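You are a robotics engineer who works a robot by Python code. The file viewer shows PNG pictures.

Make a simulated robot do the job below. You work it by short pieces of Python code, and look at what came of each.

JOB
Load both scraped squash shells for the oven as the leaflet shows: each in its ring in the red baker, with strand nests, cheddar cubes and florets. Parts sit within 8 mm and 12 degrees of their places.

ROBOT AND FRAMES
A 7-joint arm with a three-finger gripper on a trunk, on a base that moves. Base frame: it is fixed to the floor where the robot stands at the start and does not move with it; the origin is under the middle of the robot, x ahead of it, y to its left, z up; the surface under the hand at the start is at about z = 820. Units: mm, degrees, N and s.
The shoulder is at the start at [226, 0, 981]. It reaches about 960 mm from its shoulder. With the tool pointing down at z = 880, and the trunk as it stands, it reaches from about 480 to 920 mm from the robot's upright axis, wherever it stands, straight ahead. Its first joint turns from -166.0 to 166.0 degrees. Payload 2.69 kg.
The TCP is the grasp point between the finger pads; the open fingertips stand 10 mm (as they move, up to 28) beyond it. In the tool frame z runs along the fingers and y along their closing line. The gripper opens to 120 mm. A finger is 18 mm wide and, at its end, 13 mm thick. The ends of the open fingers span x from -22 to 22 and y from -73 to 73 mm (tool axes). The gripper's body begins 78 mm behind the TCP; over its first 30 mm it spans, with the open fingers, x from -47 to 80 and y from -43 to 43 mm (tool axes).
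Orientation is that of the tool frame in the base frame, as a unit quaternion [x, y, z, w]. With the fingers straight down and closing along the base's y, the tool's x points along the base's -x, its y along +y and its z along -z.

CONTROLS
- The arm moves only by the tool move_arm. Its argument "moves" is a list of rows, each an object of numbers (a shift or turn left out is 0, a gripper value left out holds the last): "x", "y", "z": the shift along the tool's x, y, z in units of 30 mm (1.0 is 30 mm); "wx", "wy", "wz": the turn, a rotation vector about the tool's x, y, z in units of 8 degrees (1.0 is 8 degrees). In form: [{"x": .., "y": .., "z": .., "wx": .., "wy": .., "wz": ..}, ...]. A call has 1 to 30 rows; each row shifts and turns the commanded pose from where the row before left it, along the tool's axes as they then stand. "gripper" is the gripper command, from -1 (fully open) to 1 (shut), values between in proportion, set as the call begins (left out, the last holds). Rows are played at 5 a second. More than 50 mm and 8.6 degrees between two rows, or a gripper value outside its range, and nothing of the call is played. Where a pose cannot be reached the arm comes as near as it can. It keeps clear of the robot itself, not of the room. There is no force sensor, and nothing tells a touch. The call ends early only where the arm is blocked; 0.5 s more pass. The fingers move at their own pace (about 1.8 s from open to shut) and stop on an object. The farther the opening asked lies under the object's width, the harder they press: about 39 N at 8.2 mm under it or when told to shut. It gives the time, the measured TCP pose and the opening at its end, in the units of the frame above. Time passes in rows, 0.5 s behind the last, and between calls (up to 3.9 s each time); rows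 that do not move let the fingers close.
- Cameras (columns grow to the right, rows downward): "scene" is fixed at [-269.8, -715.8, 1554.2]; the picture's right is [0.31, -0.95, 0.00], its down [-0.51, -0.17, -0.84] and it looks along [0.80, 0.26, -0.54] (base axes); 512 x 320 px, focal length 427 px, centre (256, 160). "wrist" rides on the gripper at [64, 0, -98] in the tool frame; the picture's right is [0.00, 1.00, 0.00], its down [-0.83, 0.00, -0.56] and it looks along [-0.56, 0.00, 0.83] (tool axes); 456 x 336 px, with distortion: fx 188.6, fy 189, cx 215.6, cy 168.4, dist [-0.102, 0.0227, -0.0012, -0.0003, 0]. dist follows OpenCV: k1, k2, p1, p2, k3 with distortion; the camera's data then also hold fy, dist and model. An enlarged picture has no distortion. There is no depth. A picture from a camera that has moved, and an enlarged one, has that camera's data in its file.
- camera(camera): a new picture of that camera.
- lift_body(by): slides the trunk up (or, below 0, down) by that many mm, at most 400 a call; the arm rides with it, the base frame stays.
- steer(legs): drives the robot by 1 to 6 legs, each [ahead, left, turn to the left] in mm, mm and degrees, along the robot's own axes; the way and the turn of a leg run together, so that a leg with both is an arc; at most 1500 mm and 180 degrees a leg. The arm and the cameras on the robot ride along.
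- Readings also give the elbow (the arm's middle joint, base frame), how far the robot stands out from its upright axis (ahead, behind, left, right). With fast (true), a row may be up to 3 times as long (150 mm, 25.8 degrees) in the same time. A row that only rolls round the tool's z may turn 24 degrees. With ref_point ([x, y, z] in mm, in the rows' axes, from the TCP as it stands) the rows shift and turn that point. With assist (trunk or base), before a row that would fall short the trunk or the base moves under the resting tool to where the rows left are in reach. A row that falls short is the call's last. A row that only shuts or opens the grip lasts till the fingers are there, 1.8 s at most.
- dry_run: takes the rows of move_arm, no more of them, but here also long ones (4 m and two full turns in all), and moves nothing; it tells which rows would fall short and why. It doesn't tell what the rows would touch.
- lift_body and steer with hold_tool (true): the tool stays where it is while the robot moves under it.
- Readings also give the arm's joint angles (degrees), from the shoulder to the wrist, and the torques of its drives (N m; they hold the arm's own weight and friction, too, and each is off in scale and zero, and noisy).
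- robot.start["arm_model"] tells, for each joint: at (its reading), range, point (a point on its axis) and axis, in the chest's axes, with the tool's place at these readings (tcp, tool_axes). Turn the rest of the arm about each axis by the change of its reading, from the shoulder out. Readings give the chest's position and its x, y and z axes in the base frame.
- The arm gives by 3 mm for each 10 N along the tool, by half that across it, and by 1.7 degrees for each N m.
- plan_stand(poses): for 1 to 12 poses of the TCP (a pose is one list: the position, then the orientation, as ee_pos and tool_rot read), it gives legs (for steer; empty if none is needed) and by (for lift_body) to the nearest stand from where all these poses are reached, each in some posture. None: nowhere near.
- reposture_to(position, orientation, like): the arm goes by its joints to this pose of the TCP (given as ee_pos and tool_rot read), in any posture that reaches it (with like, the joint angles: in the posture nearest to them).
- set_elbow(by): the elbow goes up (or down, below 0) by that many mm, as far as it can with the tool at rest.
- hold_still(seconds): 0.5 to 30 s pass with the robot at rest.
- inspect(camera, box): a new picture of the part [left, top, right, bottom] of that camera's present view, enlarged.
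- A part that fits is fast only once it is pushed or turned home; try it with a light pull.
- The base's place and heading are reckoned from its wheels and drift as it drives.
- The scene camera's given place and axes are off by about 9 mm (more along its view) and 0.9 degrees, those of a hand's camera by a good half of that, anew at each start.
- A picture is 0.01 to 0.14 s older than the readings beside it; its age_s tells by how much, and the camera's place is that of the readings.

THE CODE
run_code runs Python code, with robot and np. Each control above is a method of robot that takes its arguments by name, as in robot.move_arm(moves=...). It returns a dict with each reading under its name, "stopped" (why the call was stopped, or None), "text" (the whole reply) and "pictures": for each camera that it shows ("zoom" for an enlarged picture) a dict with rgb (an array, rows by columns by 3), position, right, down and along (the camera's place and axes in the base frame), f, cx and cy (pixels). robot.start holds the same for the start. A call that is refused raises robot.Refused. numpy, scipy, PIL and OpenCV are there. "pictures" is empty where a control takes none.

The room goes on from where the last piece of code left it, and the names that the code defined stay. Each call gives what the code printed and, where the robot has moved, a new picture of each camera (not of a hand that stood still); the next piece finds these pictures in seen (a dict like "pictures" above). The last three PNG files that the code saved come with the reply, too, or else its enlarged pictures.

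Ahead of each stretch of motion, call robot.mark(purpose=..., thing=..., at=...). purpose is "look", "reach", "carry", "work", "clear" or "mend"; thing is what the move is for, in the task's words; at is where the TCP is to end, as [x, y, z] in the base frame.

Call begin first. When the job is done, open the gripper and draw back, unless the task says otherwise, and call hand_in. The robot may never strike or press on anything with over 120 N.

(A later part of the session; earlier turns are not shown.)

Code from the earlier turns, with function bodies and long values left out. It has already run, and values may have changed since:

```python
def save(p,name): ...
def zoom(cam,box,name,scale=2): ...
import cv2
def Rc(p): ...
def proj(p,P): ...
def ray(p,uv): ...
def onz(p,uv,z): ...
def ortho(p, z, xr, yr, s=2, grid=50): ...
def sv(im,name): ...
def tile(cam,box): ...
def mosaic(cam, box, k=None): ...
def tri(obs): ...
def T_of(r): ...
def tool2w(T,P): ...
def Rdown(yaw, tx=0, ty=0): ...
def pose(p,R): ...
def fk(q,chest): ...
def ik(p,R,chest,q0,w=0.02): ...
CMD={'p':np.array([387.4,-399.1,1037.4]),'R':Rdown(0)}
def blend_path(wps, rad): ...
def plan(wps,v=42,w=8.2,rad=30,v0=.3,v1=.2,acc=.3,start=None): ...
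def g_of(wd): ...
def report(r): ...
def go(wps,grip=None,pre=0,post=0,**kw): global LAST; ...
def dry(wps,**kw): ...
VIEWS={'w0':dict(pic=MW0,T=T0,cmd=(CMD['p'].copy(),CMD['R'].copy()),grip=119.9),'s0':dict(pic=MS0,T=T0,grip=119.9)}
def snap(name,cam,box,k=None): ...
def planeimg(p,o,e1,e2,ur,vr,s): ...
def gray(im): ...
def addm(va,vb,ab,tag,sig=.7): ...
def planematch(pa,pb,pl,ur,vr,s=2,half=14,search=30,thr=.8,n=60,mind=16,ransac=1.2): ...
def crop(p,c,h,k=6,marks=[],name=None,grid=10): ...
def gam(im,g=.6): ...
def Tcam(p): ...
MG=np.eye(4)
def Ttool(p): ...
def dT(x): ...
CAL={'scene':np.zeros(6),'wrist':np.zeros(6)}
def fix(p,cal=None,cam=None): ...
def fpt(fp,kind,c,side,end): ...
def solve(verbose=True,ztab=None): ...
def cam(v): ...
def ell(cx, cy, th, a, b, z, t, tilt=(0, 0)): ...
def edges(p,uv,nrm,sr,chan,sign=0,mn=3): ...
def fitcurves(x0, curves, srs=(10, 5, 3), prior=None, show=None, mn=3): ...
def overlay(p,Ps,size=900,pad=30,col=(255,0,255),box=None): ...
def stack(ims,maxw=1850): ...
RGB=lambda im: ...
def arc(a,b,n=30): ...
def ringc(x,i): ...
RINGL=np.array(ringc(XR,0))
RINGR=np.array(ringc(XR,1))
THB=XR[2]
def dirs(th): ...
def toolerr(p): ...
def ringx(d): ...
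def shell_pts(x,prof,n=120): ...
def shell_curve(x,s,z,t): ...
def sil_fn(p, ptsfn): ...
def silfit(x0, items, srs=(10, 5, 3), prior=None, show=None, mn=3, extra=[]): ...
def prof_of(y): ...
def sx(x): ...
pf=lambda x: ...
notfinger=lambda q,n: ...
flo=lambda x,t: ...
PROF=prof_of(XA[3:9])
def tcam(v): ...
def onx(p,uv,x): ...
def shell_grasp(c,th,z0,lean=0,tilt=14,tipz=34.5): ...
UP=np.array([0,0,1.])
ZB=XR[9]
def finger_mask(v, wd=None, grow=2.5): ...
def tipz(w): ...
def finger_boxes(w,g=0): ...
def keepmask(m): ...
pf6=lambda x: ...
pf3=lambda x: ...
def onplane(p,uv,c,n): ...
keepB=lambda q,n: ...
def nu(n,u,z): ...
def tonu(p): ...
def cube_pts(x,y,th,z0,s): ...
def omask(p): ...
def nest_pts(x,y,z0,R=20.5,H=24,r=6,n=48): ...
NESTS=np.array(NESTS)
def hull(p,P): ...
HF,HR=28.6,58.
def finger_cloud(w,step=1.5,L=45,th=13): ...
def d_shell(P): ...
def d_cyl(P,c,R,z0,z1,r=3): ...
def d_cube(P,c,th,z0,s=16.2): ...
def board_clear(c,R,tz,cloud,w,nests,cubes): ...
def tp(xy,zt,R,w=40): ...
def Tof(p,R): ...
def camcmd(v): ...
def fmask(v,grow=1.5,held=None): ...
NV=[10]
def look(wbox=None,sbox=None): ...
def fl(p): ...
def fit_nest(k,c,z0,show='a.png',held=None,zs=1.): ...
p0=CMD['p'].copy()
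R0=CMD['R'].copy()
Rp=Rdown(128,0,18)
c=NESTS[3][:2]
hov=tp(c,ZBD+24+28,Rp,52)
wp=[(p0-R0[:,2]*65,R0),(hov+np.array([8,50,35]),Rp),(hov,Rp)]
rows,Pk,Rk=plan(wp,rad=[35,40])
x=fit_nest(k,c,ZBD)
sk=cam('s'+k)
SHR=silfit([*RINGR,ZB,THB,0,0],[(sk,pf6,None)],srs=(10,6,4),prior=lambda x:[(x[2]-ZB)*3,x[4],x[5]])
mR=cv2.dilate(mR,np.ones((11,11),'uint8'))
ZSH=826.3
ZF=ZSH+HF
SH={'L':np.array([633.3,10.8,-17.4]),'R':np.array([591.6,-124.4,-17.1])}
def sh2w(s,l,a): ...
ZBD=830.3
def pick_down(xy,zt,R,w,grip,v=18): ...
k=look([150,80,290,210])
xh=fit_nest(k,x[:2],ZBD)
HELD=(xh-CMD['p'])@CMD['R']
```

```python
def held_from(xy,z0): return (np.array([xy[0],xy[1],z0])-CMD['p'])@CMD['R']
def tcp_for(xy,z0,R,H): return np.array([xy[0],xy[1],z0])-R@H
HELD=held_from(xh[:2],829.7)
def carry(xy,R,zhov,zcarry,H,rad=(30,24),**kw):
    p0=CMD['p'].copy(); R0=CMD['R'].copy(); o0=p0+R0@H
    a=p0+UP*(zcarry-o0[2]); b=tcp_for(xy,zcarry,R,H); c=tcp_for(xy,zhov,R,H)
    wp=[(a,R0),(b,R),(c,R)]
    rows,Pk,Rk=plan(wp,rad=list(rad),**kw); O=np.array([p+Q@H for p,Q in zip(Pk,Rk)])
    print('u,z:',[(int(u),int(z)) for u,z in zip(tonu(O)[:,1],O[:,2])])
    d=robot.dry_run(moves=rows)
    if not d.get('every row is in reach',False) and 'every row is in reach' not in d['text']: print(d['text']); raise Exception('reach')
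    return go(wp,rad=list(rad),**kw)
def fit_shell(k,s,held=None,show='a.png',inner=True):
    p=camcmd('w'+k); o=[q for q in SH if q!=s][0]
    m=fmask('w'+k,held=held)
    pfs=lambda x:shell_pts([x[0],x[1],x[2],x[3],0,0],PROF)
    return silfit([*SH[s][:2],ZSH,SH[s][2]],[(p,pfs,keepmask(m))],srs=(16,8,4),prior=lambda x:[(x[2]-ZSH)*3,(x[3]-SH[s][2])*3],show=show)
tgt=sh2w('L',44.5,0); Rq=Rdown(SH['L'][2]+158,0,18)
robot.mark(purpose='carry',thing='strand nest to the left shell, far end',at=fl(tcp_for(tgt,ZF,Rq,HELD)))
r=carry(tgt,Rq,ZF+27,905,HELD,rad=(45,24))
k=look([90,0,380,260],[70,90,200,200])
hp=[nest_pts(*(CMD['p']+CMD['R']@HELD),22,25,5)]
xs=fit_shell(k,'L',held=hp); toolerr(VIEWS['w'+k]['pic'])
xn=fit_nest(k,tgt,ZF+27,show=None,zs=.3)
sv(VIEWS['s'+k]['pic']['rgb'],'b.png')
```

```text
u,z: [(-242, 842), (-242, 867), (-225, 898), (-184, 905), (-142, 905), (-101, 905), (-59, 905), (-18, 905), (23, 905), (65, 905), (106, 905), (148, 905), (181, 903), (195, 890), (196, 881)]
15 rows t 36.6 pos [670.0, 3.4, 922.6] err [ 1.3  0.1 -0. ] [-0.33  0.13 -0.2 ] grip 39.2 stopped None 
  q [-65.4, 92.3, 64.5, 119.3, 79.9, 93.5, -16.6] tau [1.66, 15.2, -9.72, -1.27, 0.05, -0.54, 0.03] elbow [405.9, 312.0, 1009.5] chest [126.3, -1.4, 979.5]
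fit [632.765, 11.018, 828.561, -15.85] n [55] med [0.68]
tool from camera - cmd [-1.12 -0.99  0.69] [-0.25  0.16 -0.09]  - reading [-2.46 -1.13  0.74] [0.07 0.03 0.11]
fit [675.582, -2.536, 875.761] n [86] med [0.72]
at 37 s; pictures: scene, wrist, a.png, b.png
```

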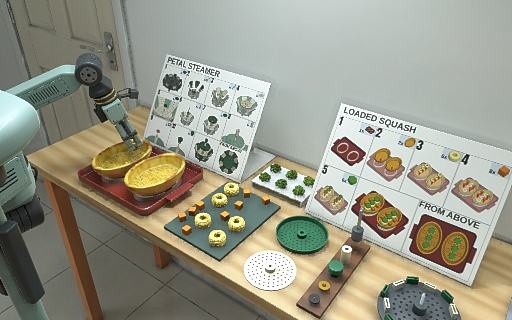

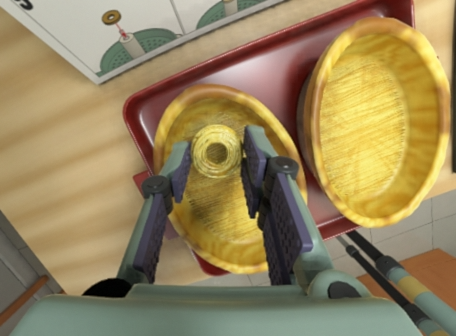

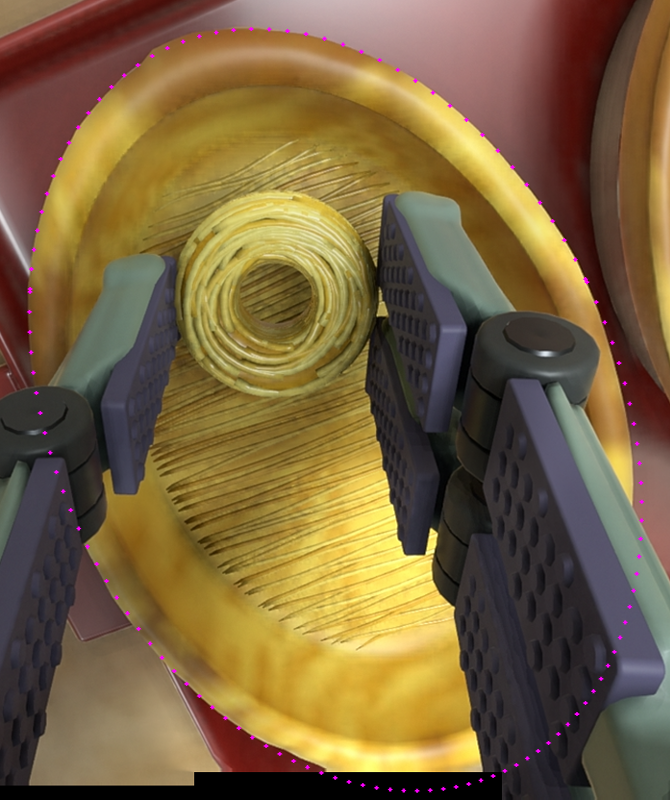

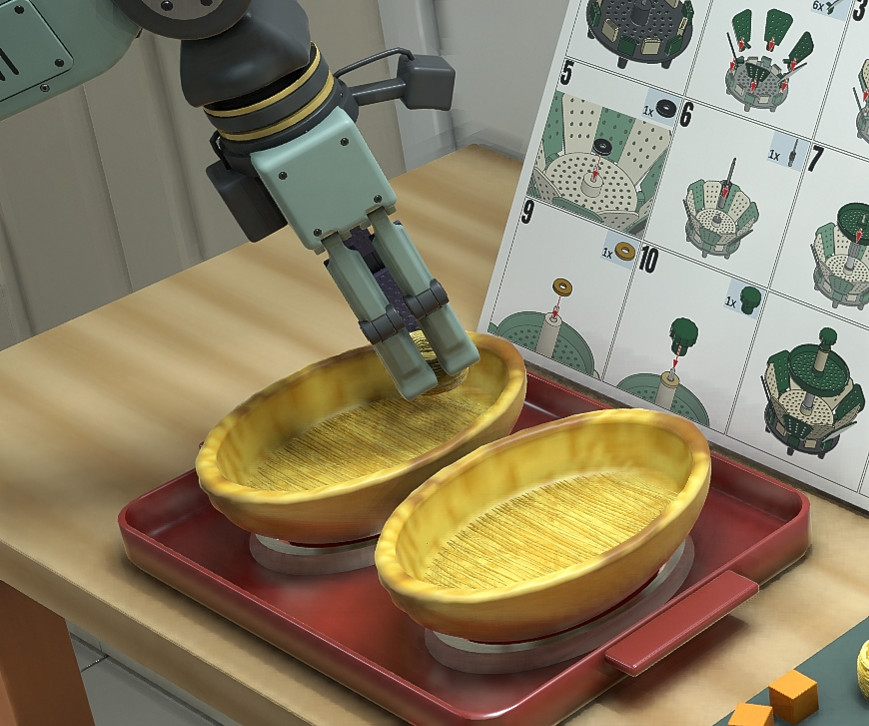

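```python
def ncrop(v,c=(0,-.09),h=.2,n=700):
    p=VIEWS[v]['pic']; a=np.linspace(-h,h,n); X,Y=np.meshgrid(a+c[0],a+c[1])
    return cv2.remap(p['rgb'],(X*p['f']+p['cx']-.5).astype('float32'),(Y*p['f']+p['cy']-.5).astype('float32'),cv2.INTER_CUBIC)
A,B=ncrop('w12'),ncrop('w13'); sv(np.hstack([A,B]),'a.png')
def slip(va,vb,c=(0.008,-.09),r=(.055,.12)):
    A,B=[gray(ncrop(v,c,.2,400)) for v in (va,vb)]
    hp=lambda g:cv2.GaussianBlur(g,(0,0),1.2)-cv2.GaussianBlur(g,(0,0),8)
    a=np.linspace(-.2,.2,400); X,Y=np.meshgrid(a,a); m=((np.hypot(X,Y)>r[0])&(np.hypot(X,Y)<r[1])).astype('uint8')
    W=np.eye(2,3,dtype='float32'); cc,W=cv2.findTransformECC(hp(A),hp(B),W,cv2.MOTION_AFFINE,(3,100,1e-5),m,1)
    print('ecc',round(cc,2),'scale',np.sqrt(np.linalg.det(W[:,:2])).round(4),'shift mm',((W@[200,200,1]-200)/1000*145).round(2))
slip('w12','w13')
```

```text
ecc 0.89 scale 1.0015 shift mm [ 0.13 -0.03]
at 37 s; pictures: a.png
```

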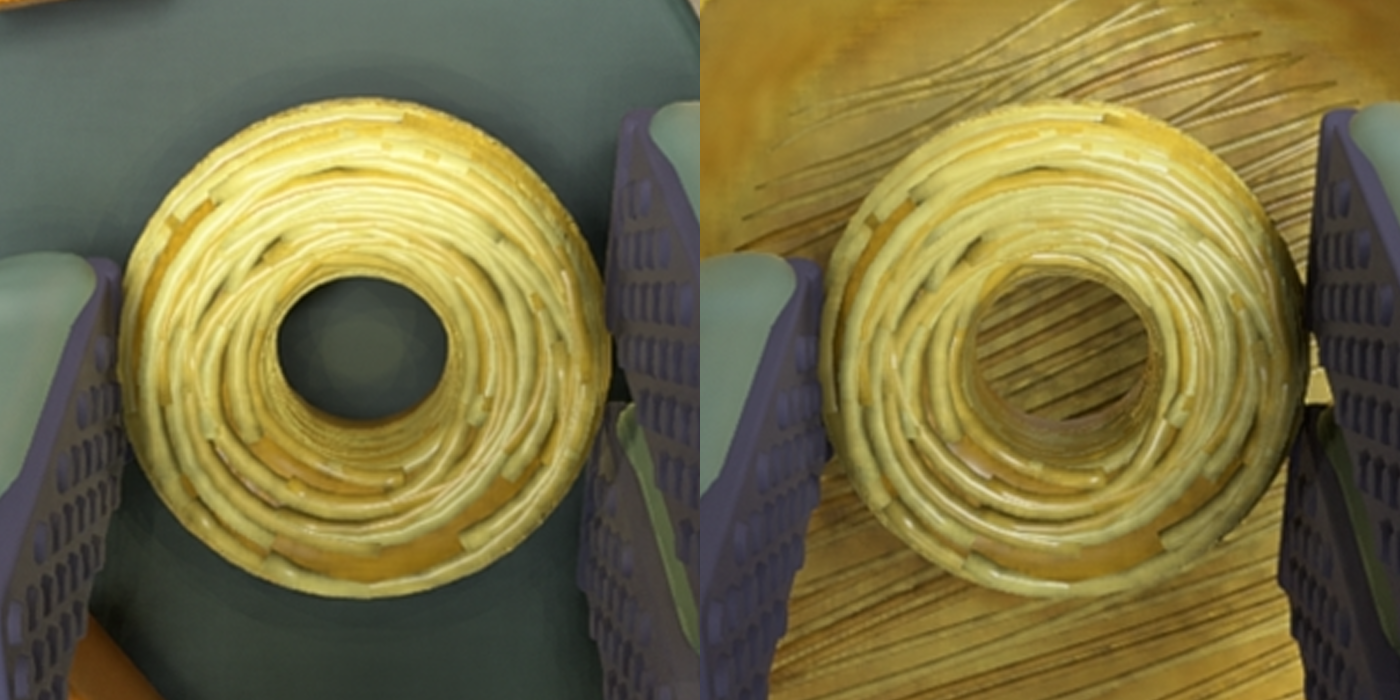

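```python
def set_down(xy,z0,R,H,v=14):
    p=tcp_for(xy,z0,R,H); d=np.linalg.norm(p-CMD['p'])
    return go([(p+UP*min(18,d*.6),R),(p,R)],v=v,rad=6,v0=.45,v1=.2,acc=.3)
def leave_to(hov,R,opening,thing,nextthing,at,ztip=905,rad=(30,26),**kw):
    p0=CMD['p'].copy(); R0=CMD['R'].copy()
    a=p0+UP*(ztip-(p0+R0[:,2]*28)[2]); b=hov+UP*max(ztip-(hov+R[:,2]*28)[2],1)
    wp=[(a,R0),(b,R),(hov,R)]
    rows,Pk,Rk=plan(wp,rad=list(rad),**kw); O=np.array([p+Q[:,2]*28 for p,Q in zip(Pk,Rk)])
    print('u,z:',[(int(u),int(z)) for u,z in zip(tonu(O)[:,1],O[:,2])])
    d=robot.dry_run(moves=rows)
    if 'every row is in reach' not in d['text']: print(d['text']); raise Exception('reach')
    robot.mark(purpose='clear',thing=thing,at=fl(a))
    go([],grip=opening,post=1)
    robot.mark(purpose='reach',thing=nextthing,at=fl(at))
    return go(wp,rad=list(rad),**kw)
tgt=sh2w('L',44.5,0)+(xs[:2]-SH['L'][:2])*.7
r=set_down(tgt,855.5,Rq,HELD)
k=look([150,80,290,210]); slip('w12','w'+k)
Rp=Rdown(200,0,-18); c=NESTS[1][:2]
r=leave_to(tp(c,ZBD+24+26,Rp,44),Rp,44,'strand nest','strand nest',tp(c,ZBD+13.5,Rp),ztip=912,rad=(22,26))
k=look([140,50,300,210],[80,125,200,205])
x=fit_nest(k,c,ZBD); print('offset',(x-[*c,ZBD]).round(1)); sv(cv2.resize(VIEWS['s'+k]['pic']['rgb'],None,fx=1.5,fy=1.5,interpolation=cv2.INTER_CUBIC),'b.png')
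```

```text
4 rows t 37.7 pos [669.0, 4.5, 897.6] err [0.7 1.1 1.4] [-0.27  0.23 -0.32] grip 39.2 stopped None 
  q [-66.1, 90.4, 67.2, 121.2, 82.5, 91.8, -16.7] tau [1.42, 14.37, -9.79, -1.19, 0.02, -0.53, 0.11] elbow [401.5, 315.1, 994.2] chest [126.3, -1.4, 979.5]
ecc 0.92 scale 1.0009 shift mm [ 0.11 -0.01]
u,z: [(196, 881), (192, 904), (158, 911), (119, 911), (79, 911), (39, 910), (0, 910), (-40, 910), (-80, 910), (-120, 911), (-161, 911), (-201, 911), (-233, 906), (-240, 888), (-240, 880)]
1 rows t 38.3 pos [669.0, 4.5, 897.6] err [0.7 1.1 1.4] [-0.33  0.13 -0.2 ] grip 43.6 stopped None 
  q [-66.1, 90.4, 67.2, 121.2, 82.6, 91.8, -16.7] tau [1.09, 14.54, -9.77, -1.25, -0.03, -0.46, 0.02] elbow [401.5, 315.1, 994.2] chest [126.3, -1.4, 979.5]
15 rows t 41.8 pos [503.5, -400.5, 906.8] err [ 1.4  0.1 -0. ] [ 0.07  0.23 -0.2 ] grip 43.6 stopped None 
  q [-3.0, 108.2, 84.2, 96.2, 54.7, 86.0, -114.6] tau [0.78, 16.37, -10.38, -2.64, -0.56, -0.27, 0.06] elbow [567.2, -13.5, 1095.7] chest [125.1, -0.4, 980.6]
fit [494.831, -402.503, 830.602] n [120] med [0.66]
offset [0.9 1.  0.3]
at 42 s; pictures: scene, wrist, a.png, b.png
```

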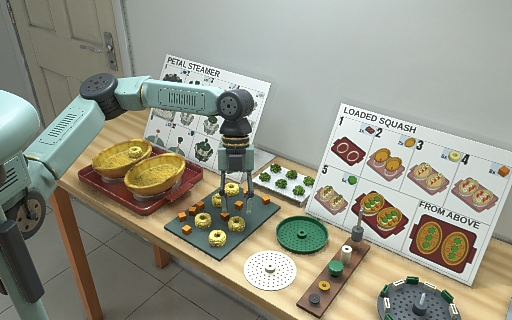

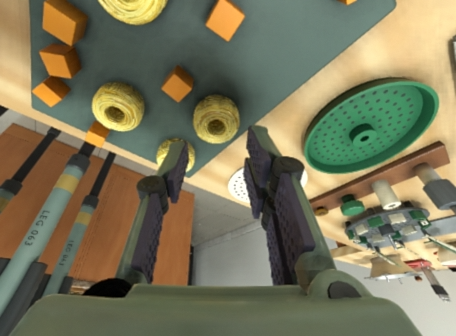

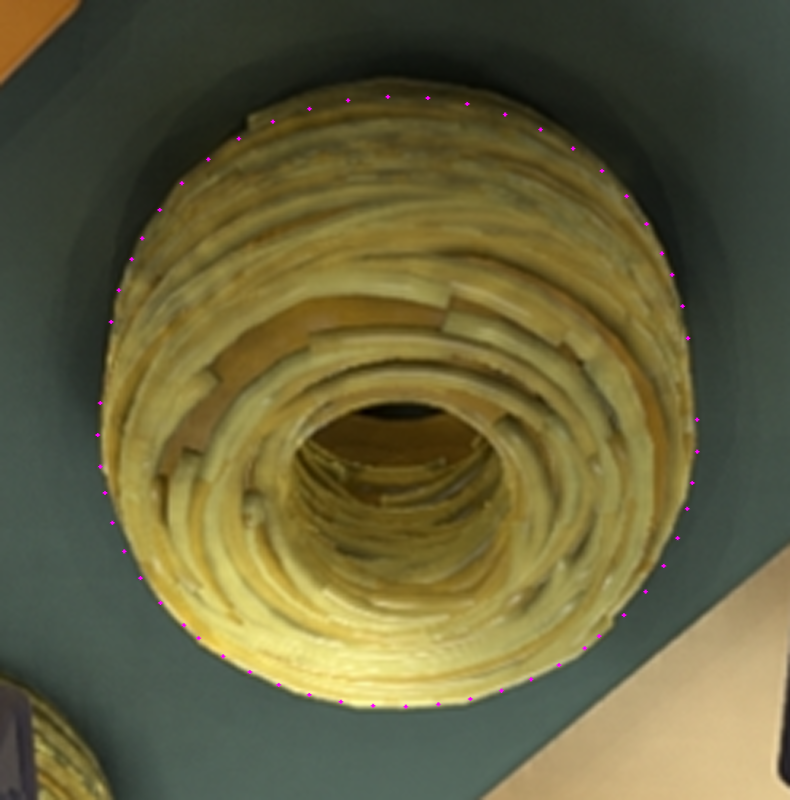

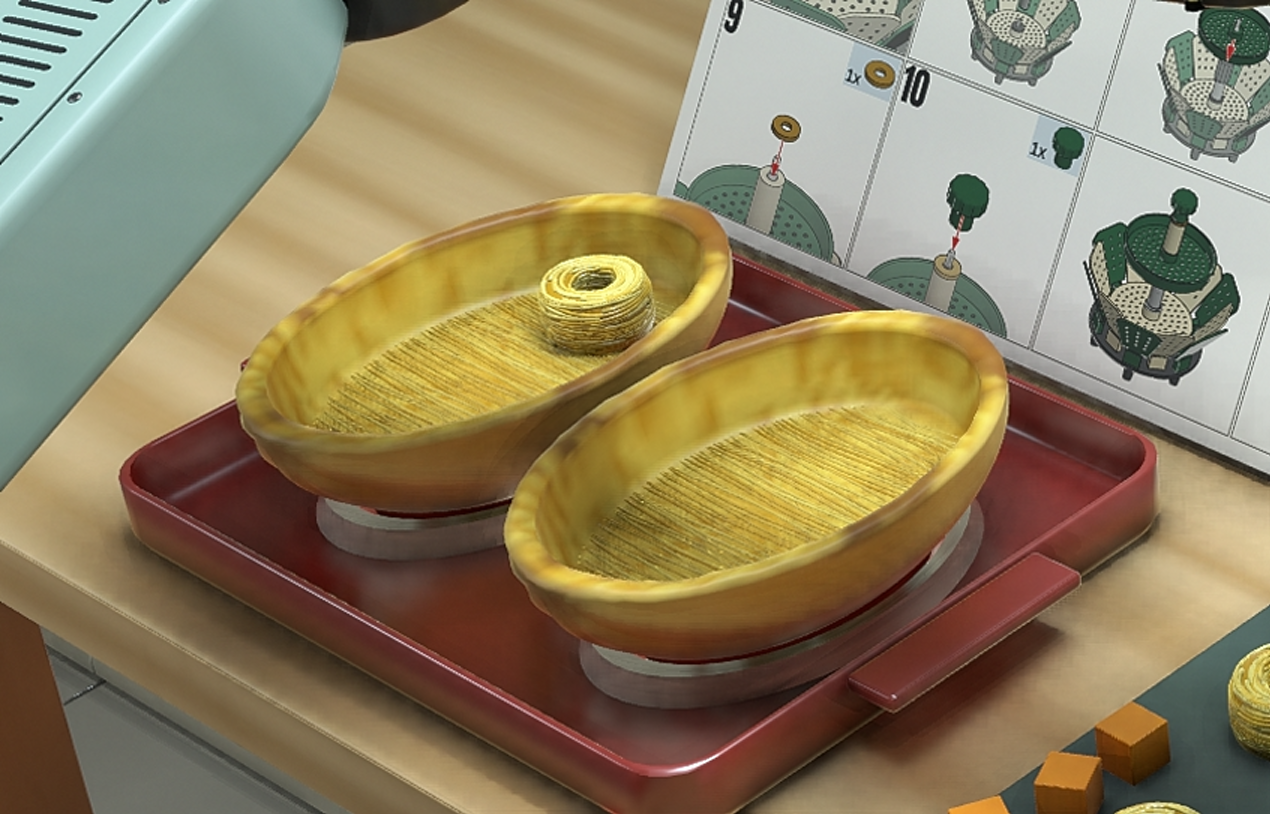

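```python
def chroma(p):
    im=cv2.GaussianBlur(p['rgb'].astype('float32'),(0,0),.8); s=im.sum(2)+25
    c=np.clip((im[...,0]-im[...,2])/s*600+60,0,255); q=dict(p); q['rgb']=np.repeat(c[...,None],3,2).astype('uint8'); return q
def nest_pts2(x,y,z0,R,H,rt,rb,n=48):
    t=np.linspace(0,2*np.pi,n,endpoint=False)
    pr=[(R-rt+rt*np.cos(a),H-rt+rt*np.sin(a)) for a in np.radians([0,15,30,45,68,90])]+[(R-rb+rb*np.cos(a),rb-rb*np.sin(a)) for a in np.radians([0,15,30,45,68,90])]
    return np.vstack([np.stack([x+s*np.cos(t),y+s*np.sin(t),np.full(n,z0+z)],-1) for s,z in pr])
print(k)
pa=chroma(camcmd('w'+k)); pb=chroma(cam('s1')); pc=chroma(cam('w0')); pd=chroma(cam('w4'))
it=[(pa,lambda x:nest_pts2(x[0],x[1],830,*x[4:8]),keepmask(fmask('w'+k))),(pb,lambda x:nest_pts2(x[2],x[3],830,*x[4:8]),None),(pc,lambda x:nest_pts2(x[2],x[3],830,*x[4:8]),None),(pd,lambda x:nest_pts2(x[8],x[9],830,*x[4:8]),None)]
SHOW=600
xx=silfit([*x[:2],*NESTS[1][:2],20.4,24.5,7,6,*NESTS[4][:2]+[1,0]],it,srs=(10,6,4),show='a.png')
```

```text
15
fit [493.986, -402.776, 494.806, -403.508, 20.677, 25.296, 10.014, 4.679, 570.549, -326.952] n [120, 120, 120, 120] med [0.59, 0.55, 0.43, 0.84]
at 42 s; pictures: a.png
```

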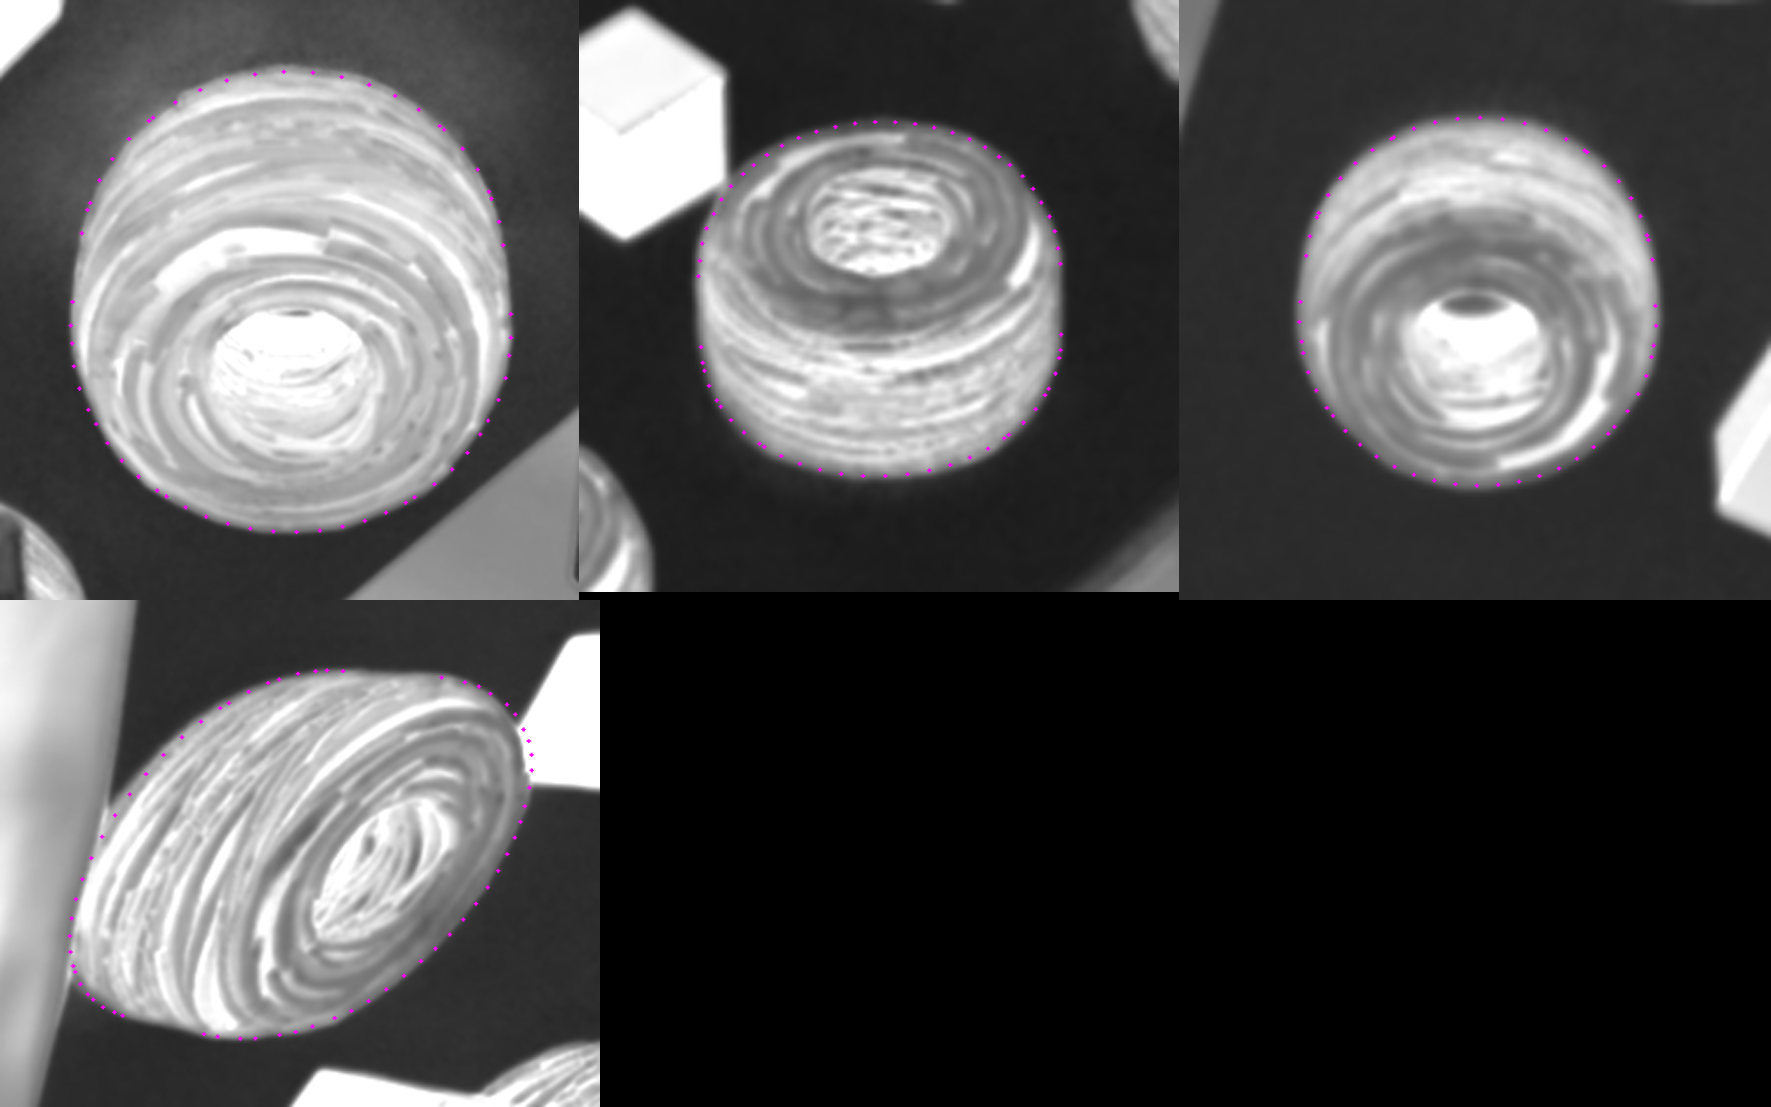

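```python
SHOW=700; ZBD=830.
def fit_nest(k,c,z0,show='a.png',held=None,zs=.5):
    p=chroma(camcmd('w'+k)); pfn=lambda x:nest_pts2(x[0],x[1],x[2],20.65,25.2,9.8,4.7)
    return silfit([c[0],c[1],z0],[(p,pfn,keepmask(fmask('w'+k,held=held)))],srs=(16,8,4),prior=lambda x:[(x[2]-z0)/zs*5],show=show)
def pick_down(xy,zt,R,w,grip,opening=None,v=18):
    p=tp(xy,zt,R,w); d=np.linalg.norm(p-CMD['p'])
    go([(p+UP*min(22,d*.55),R),(p,R)],grip=opening,v=v,rad=8,v0=.45,v1=.25,acc=.3)
    return go([],grip=grip,post=1)
def nest_pick_carry(xy,Rp,s,l,Rq):
    global HELD,KH,k,xs,tgt
    r=pick_down(xy,ZBD+13.5,Rp,40,36,opening=51)
    assert 37.5<r['grip_width']<42
    KH=look([150,80,290,210])
    xh=fit_nest(KH,xy,ZBD,show=None); HELD=held_from(xh[:2],ZBD); print('nest in tool',HELD.round(1),(xh[:2]-xy).round(1))
    assert np.linalg.norm(xh[:2]-xy)<3
    tgt=sh2w(s,l,0)
    robot.mark(purpose='carry',thing='strand nest to the %s shell'%{'L':'left','R':'right'}[s],at=fl(tcp_for(tgt,ZF,Rq,HELD)))
    r=carry(tgt,Rq,ZF+(27 if l else 31),905,HELD,rad=(45,22))
    k=look([70,0,380,260],[80,110,200,200])
    hp=[nest_pts(*(CMD['p']+CMD['R']@HELD),22,25,5)]
    xs=fit_shell(k,s,held=hp); print('shell offset',(xs[:2]-SH[s][:2]).round(1))
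    try: slip('w'+KH,'w'+k)
    except Exception as e: print('slip?',e)
    sv(VIEWS['s'+k]['pic']['rgb'],'b.png')
Rq=Rdown(SH['L'][2]+202,0,-18)
nest_pick_carry(xx[:2],Rp,'L',-44.5,Rq)
```

```text
5 rows t 43.3 pos [502.3, -400.2, 870.3] err [ 0.2 -0.4  0.2] [ 0.07  0.23 -0.2 ] grip 50.3 stopped None 
  q [-3.5, 106.0, 87.1, 98.7, 57.2, 82.7, -114.6] tau [1.6, 17.73, -10.71, -2.66, -0.65, -0.13, 0.07] elbow [571.6, -14.0, 1081.0] chest [125.1, -0.4, 980.6]
1 rows t 44.1 pos [502.3, -400.2, 870.5] err [ 0.2 -0.4  0.4] [ 0.07  0.23 -0.2 ] grip 39.8 stopped None 
  q [-3.5, 106.0, 87.1, 98.7, 57.2, 82.7, -114.6] tau [1.16, 17.28, -10.49, -2.35, -0.61, -0.15, 0.06] elbow [571.9, -12.4, 1080.6] chest [125.1, -0.4, 980.6]
fit [494.402, -403.214, 828.876] n [81] med [0.53]
nest in tool [ 4.4  0.6 40.8] [ 0.4 -0.4]
u,z: [(-240, 842), (-239, 867), (-222, 898), (-182, 905), (-140, 905), (-99, 905), (-57, 905), (-16, 905), (24, 905), (66, 905), (107, 905), (149, 905), (182, 904), (195, 890), (196, 881)]
15 rows t 47.6 pos [600.1, 27.0, 922.5] err [0.9 1.7 0.5] [ 0.22  0.2  -0.23] grip 39.8 stopped None 
  q [-62.0, 109.4, 78.4, 108.3, 52.9, 105.0, -56.1] tau [1.12, 14.23, -9.45, -2.69, -0.53, 0.25, 0.06] elbow [415.0, 280.3, 1102.0] chest [127.1, 0.3, 978.4]
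fit [632.363, 10.691, 826.684, -17.964] n [42] med [0.99]
shell offset [-0.9 -0.1]
ecc 0.82 scale 1.0023 shift mm [ 0.03 -0.05]
at 48 s; pictures: scene, wrist, a.png, b.png
```

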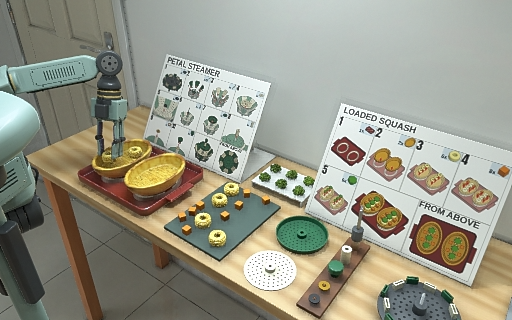

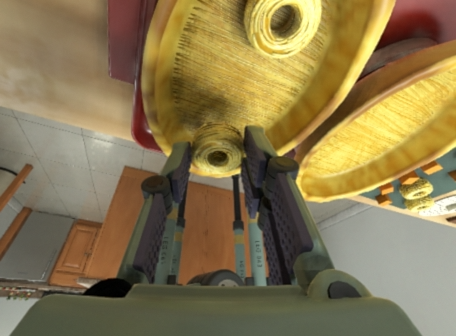

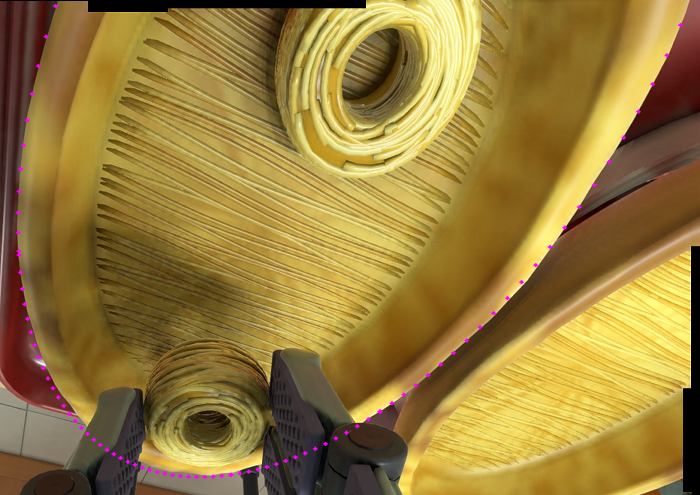

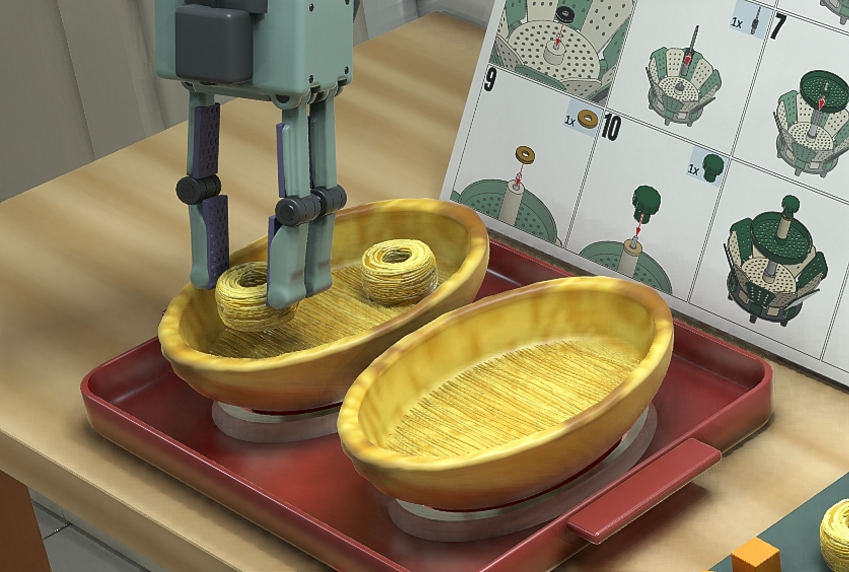

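```python
def nest_place_next(s,l,Rq,inext,Rnext):
    global x,k,c,Rp
    t=sh2w(s,l,0)+(xs[:2]-SH[s][:2])*.7
    r=set_down(t,855.3,Rq,HELD)
    kk=look([150,80,290,210])
    try: slip('w'+KH,'w'+kk)
    except Exception as e: print('slip?',e)
    Rp=Rnext; c=NESTS[inext][:2]
    r=leave_to(tp(c,ZBD+24+26,Rp,44),Rp,44.5,'strand nest','strand nest',tp(c,ZBD+13.5,Rp),ztip=912,rad=(22,26))
    k=look([140,50,300,210],[80,125,200,205])
    x=fit_nest(k,c,ZBD); print('offset',(x-[*c,ZBD]).round(1)); sv(cv2.resize(VIEWS['s'+k]['pic']['rgb'],None,fx=1.5,fy=1.5,interpolation=cv2.INTER_CUBIC),'b.png')
nest_place_next('L',-44.5,Rq,0,Rdown(170))
```

```text
5 rows t 48.9 pos [599.3, 24.5, 895.6] err [ 0.8 -0.8  0.2] [ 0.22  0.2  -0.23] grip 39.8 stopped None 
  q [-61.9, 107.6, 80.8, 110.3, 55.2, 102.7, -56.6] tau [1.47, 15.06, -9.4, -2.89, -0.52, 0.18, 0.0] elbow [418.1, 282.9, 1095.3] chest [127.3, 0.4, 978.4]
ecc 0.88 scale 0.9996 shift mm [ 0.03 -0.01]
u,z: [(196, 880), (193, 904), (159, 911), (120, 911), (80, 911), (40, 911), (0, 911), (-38, 911), (-78, 911), (-118, 911), (-158, 911), (-198, 911), (-228, 906), (-235, 887), (-235, 879)]
1 rows t 49.4 pos [599.3, 24.8, 895.5] err [ 0.8 -0.5  0.1] [ 0.11  0.19 -0.21] grip 44.9 stopped None 
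  q [-62.0, 107.6, 80.7, 110.3, 55.3, 102.7, -56.6] tau [1.01, 15.2, -9.65, -2.34, -0.55, 0.38, 0.11] elbow [418.1, 282.9, 1095.3] chest [127.3, 0.4, 978.4]
15 rows t 52.9 pos [432.4, -379.9, 906.6] err [ 1.5 -0.7 -1.3] [0.   0.   0.02] grip 44.9 stopped None 
  q [1.1, 111.6, 79.2, 112.1, 66.0, 91.3, -105.7] tau [1.58, 14.23, -9.9, -3.2, -0.07, -0.11, 0.02] elbow [558.7, -40.4, 1123.3] chest [126.4, -1.0, 981.7]
fit [430.712, -379.109, 829.897] n [120] med [0.44]
offset [-0.2  0.1 -0.1]
at 53 s; pictures: scene, wrist, a.png, b.png
```

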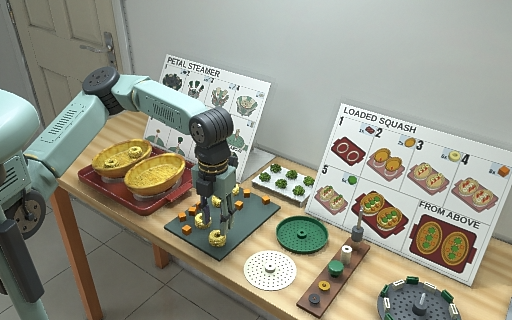

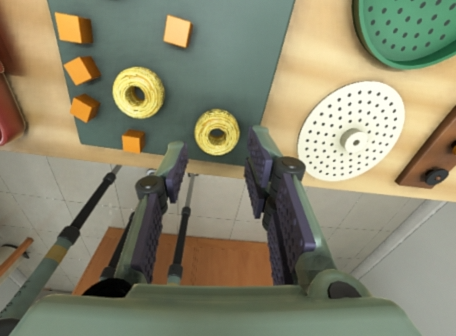

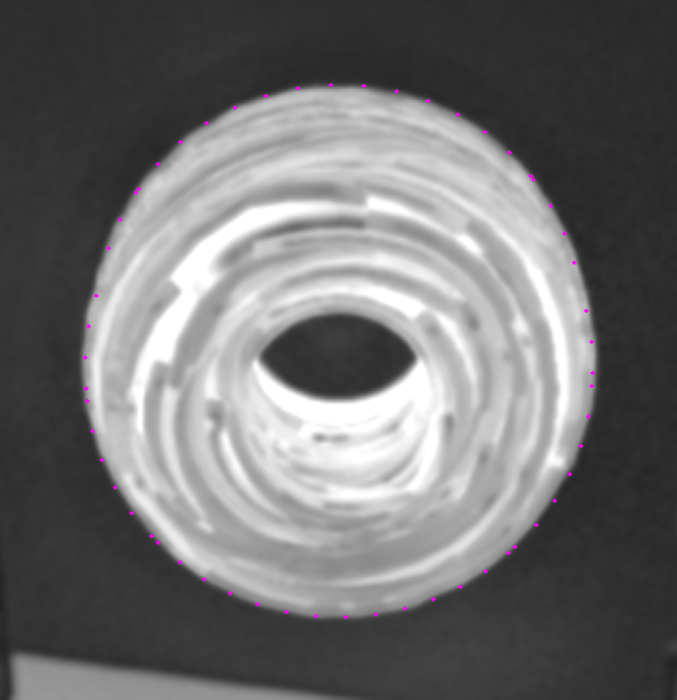

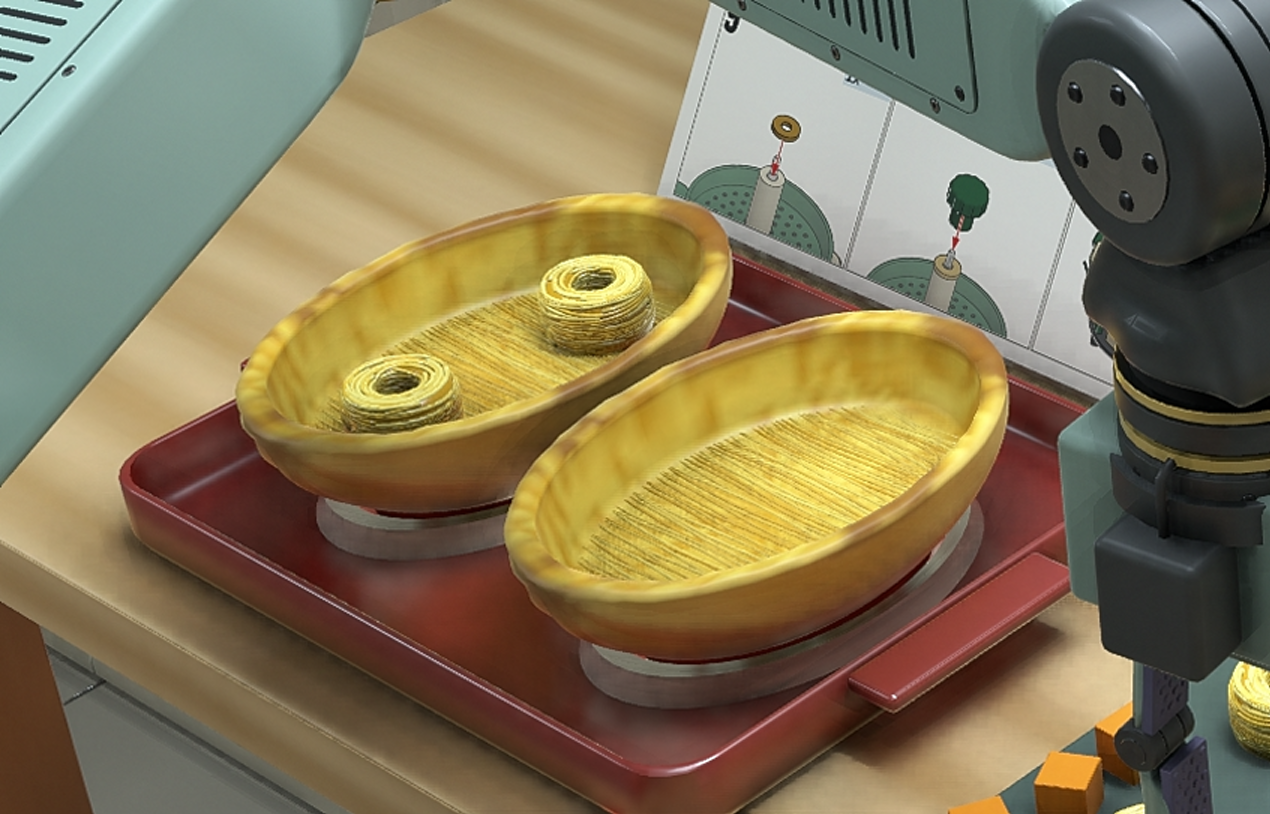

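```python
def shellmap(p,s,z,sc=5,marks=True):
    n,u=dirs(SH[s][2]); o=np.array([*SH[s][:2],z])
    im=planeimg(p,o,-u,-n,(-72,72),(-104,104),sc).copy()
    f=lambda l,a:(int(round((72-a)*sc)),int(round((104-l)*sc)))
    if marks:
        for l in (-45.3,0,45.3):
            cv2.circle(im,f(l,0),int(8*sc),(255,0,255),1,cv2.LINE_AA); cv2.drawMarker(im,f(l,0),(255,0,255),cv2.MARKER_CROSS,12,1)
        for l in (-22.7,22.7):
            for a in (-30.4,30.4): cv2.rectangle(im,f(l+8.1,a+8.1),f(l-8.1,a-8.1),(0,0,255),1)
    return im
kS=k
Rq=Rdown(SH['L'][2]+180)
nest_pick_carry(x[:2],Rp,'L',0,Rq)
sv(stack([shellmap(cam('s'+kS),'L',ZF+23,4),shellmap(camcmd('w'+k),'L',ZF+23,4)]),'c.png')
```

```text
5 rows t 54.4 pos [430.5, -379.3, 871.6] err [-0.2 -0.2  0.1] [0.   0.   0.02] grip 50.9 stopped None 
  q [1.4, 108.9, 82.4, 114.4, 69.7, 88.9, -107.0] tau [1.41, 14.27, -9.71, -3.6, -0.02, -0.03, 0.07] elbow [562.5, -43.8, 1103.4] chest [125.9, 0.1, 981.8]
1 rows t 55.1 pos [430.7, -379.4, 871.5] err [-0.  -0.3 -0. ] [0.   0.   0.02] grip 40.1 stopped None 
  q [1.4, 108.9, 82.4, 114.4, 69.7, 88.9, -107.0] tau [1.34, 15.0, -9.65, -3.16, -0.1, 0.04, 0.07] elbow [562.5, -43.8, 1103.4] chest [126.0, 0.1, 981.7]
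fit [430.934, -379.701, 829.063] n [83] med [0.36]
nest in tool [ 0.3  0.5 41.5] [ 0.2 -0.6]
u,z: [(-236, 842), (-235, 867), (-219, 898), (-179, 905), (-138, 905), (-97, 905), (-57, 905), (-16, 905), (24, 905), (65, 905), (105, 905), (146, 905), (179, 904), (195, 894), (196, 885)]
15 rows t 58.6 pos [635.1, 10.7, 927.1] err [ 1.9 -0.7 -0.3] [-0.13 -0.1  -0.09] grip 40.1 stopped None 
  q [-62.0, 104.6, 70.4, 114.7, 68.1, 100.8, -39.8] tau [1.2, 14.2, -9.81, -2.33, -0.13, 0.05, -0.01] elbow [417.7, 285.4, 1082.6] chest [126.4, 1.0, 979.1]
fit [630.905, 13.168, 828.694, -16.67] n [84] med [0.79]
shell offset [-2.4  2.4]
ecc 0.88 scale 0.9992 shift mm [0.04 0.02]
at 59 s; pictures: scene, wrist, a.png, b.png, c.png
```

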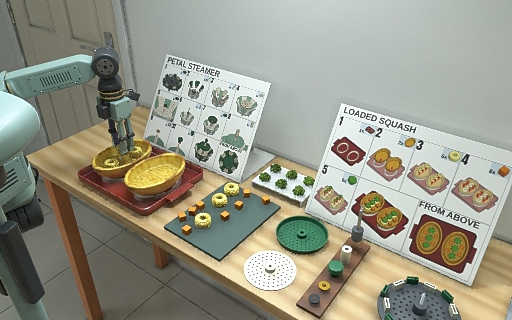

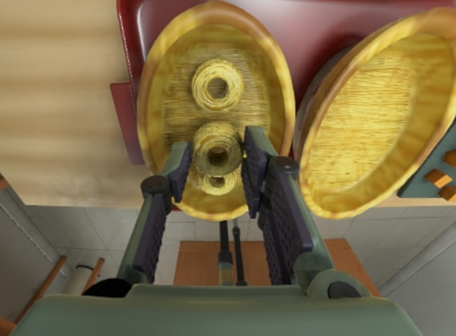

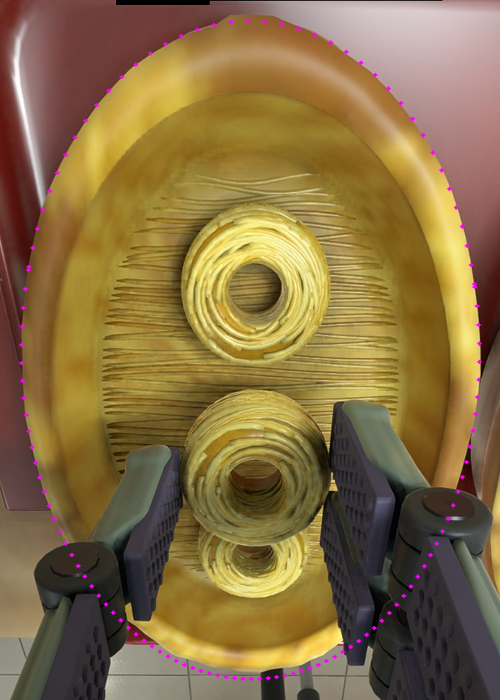

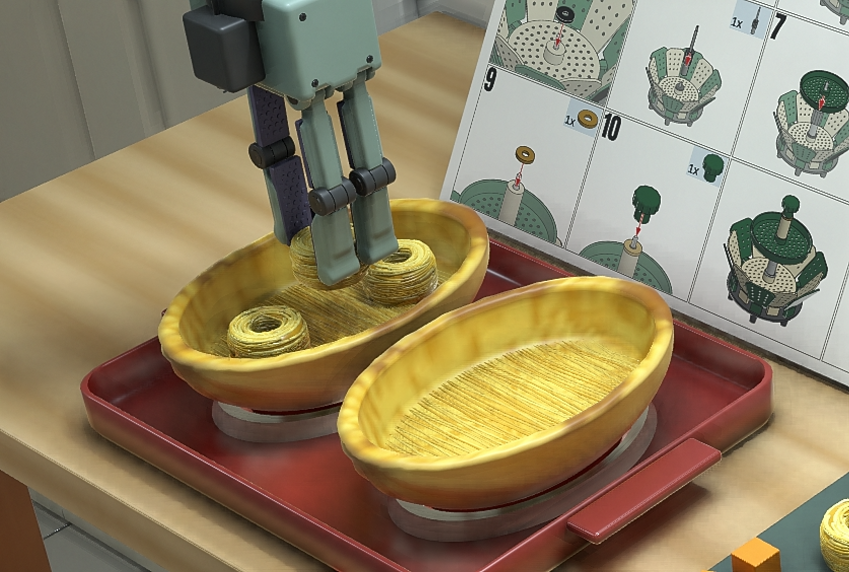

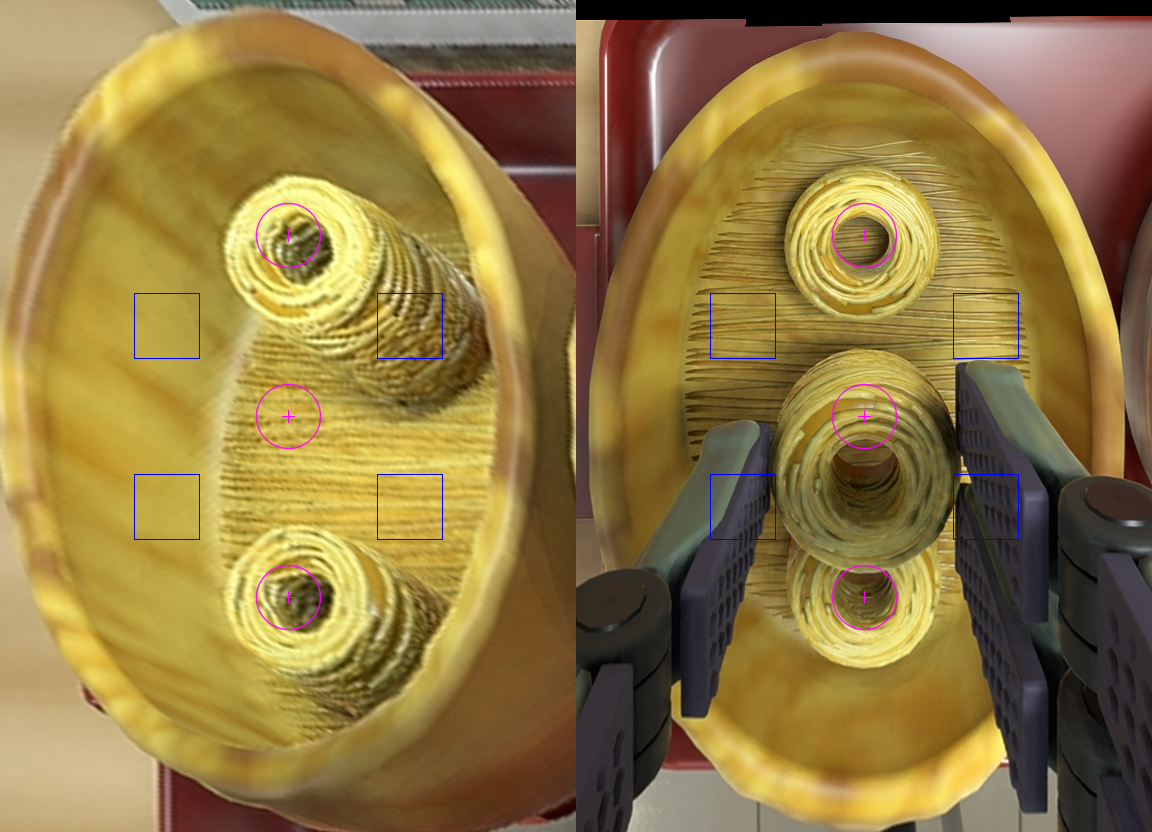

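```python
def nest_place_next(t,Rq,inext,Rnext):
    global x,k,c,Rp
    r=set_down(t,855.3,Rq,HELD)
    kk=look([150,80,290,210])
    try: slip('w'+KH,'w'+kk)
    except Exception as e: print('slip?',e)
    Rp=Rnext; c=NESTS[inext][:2]
    r=leave_to(tp(c,ZBD+24+26,Rp,44),Rp,45,'strand nest','strand nest',tp(c,ZBD+13.5,Rp),ztip=912,rad=(22,26))
    k=look([140,50,300,210],[80,125,200,205])
    x=fit_nest(k,c,ZBD); print('offset',(x-[*c,ZBD]).round(1)); sv(cv2.resize(VIEWS['s'+k]['pic']['rgb'],None,fx=1.5,fy=1.5,interpolation=cv2.INTER_CUBIC),'b.png')
nest_place_next(sh2w('L',-1,.8),Rq,4,Rdown(126,0,18))
```

```text
5 rows t 60.1 pos [633.7, 12.8, 896.3] err [ 1.3  0.3 -0.5] [-0.13 -0.1   0.02] grip 40.1 stopped None 
  q [-62.8, 102.5, 73.3, 117.3, 71.0, 98.5, -40.2] tau [1.54, 14.52, -9.64, -2.57, -0.11, 0.08, 0.08] elbow [414.0, 296.9, 1066.1] chest [126.4, 1.0, 979.1]
ecc 0.89 scale 0.9969 shift mm [0.05 0.03]
u,z: [(197, 880), (194, 902), (163, 911), (124, 911), (85, 911), (47, 911), (8, 911), (-30, 911), (-69, 911), (-108, 911), (-137, 905), (-144, 887), (-144, 879)]
1 rows t 60.6 pos [633.7, 12.9, 896.2] err [ 1.3  0.4 -0.6] [-0.13 -0.1  -0.09] grip 45.1 stopped None 
  q [-62.8, 102.5, 73.4, 117.3, 71.0, 98.4, -40.2] tau [1.23, 14.34, -9.52, -2.66, -0.21, 0.05, 0.01] elbow [414.0, 296.9, 1066.1] chest [126.4, 1.0, 979.1]
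13 rows t 63.7 pos [564.4, -318.3, 907.9] err [1.1 0.4 1.4] [ 0.15 -0.03 -0.15] grip 45.1 stopped None 
  q [-22.9, 108.9, 76.0, 119.8, 79.7, 79.7, -46.4] tau [0.75, 13.23, -9.77, -3.64, 0.29, -0.36, 0.04] elbow [549.5, 101.2, 1102.8] chest [126.3, 1.0, 979.0]
fit [568.075, -327.291, 829.935] n [120] med [0.24]
offset [-0.2 -1.6 -0.1]
at 64 s; pictures: scene, wrist, a.png, b.png
```

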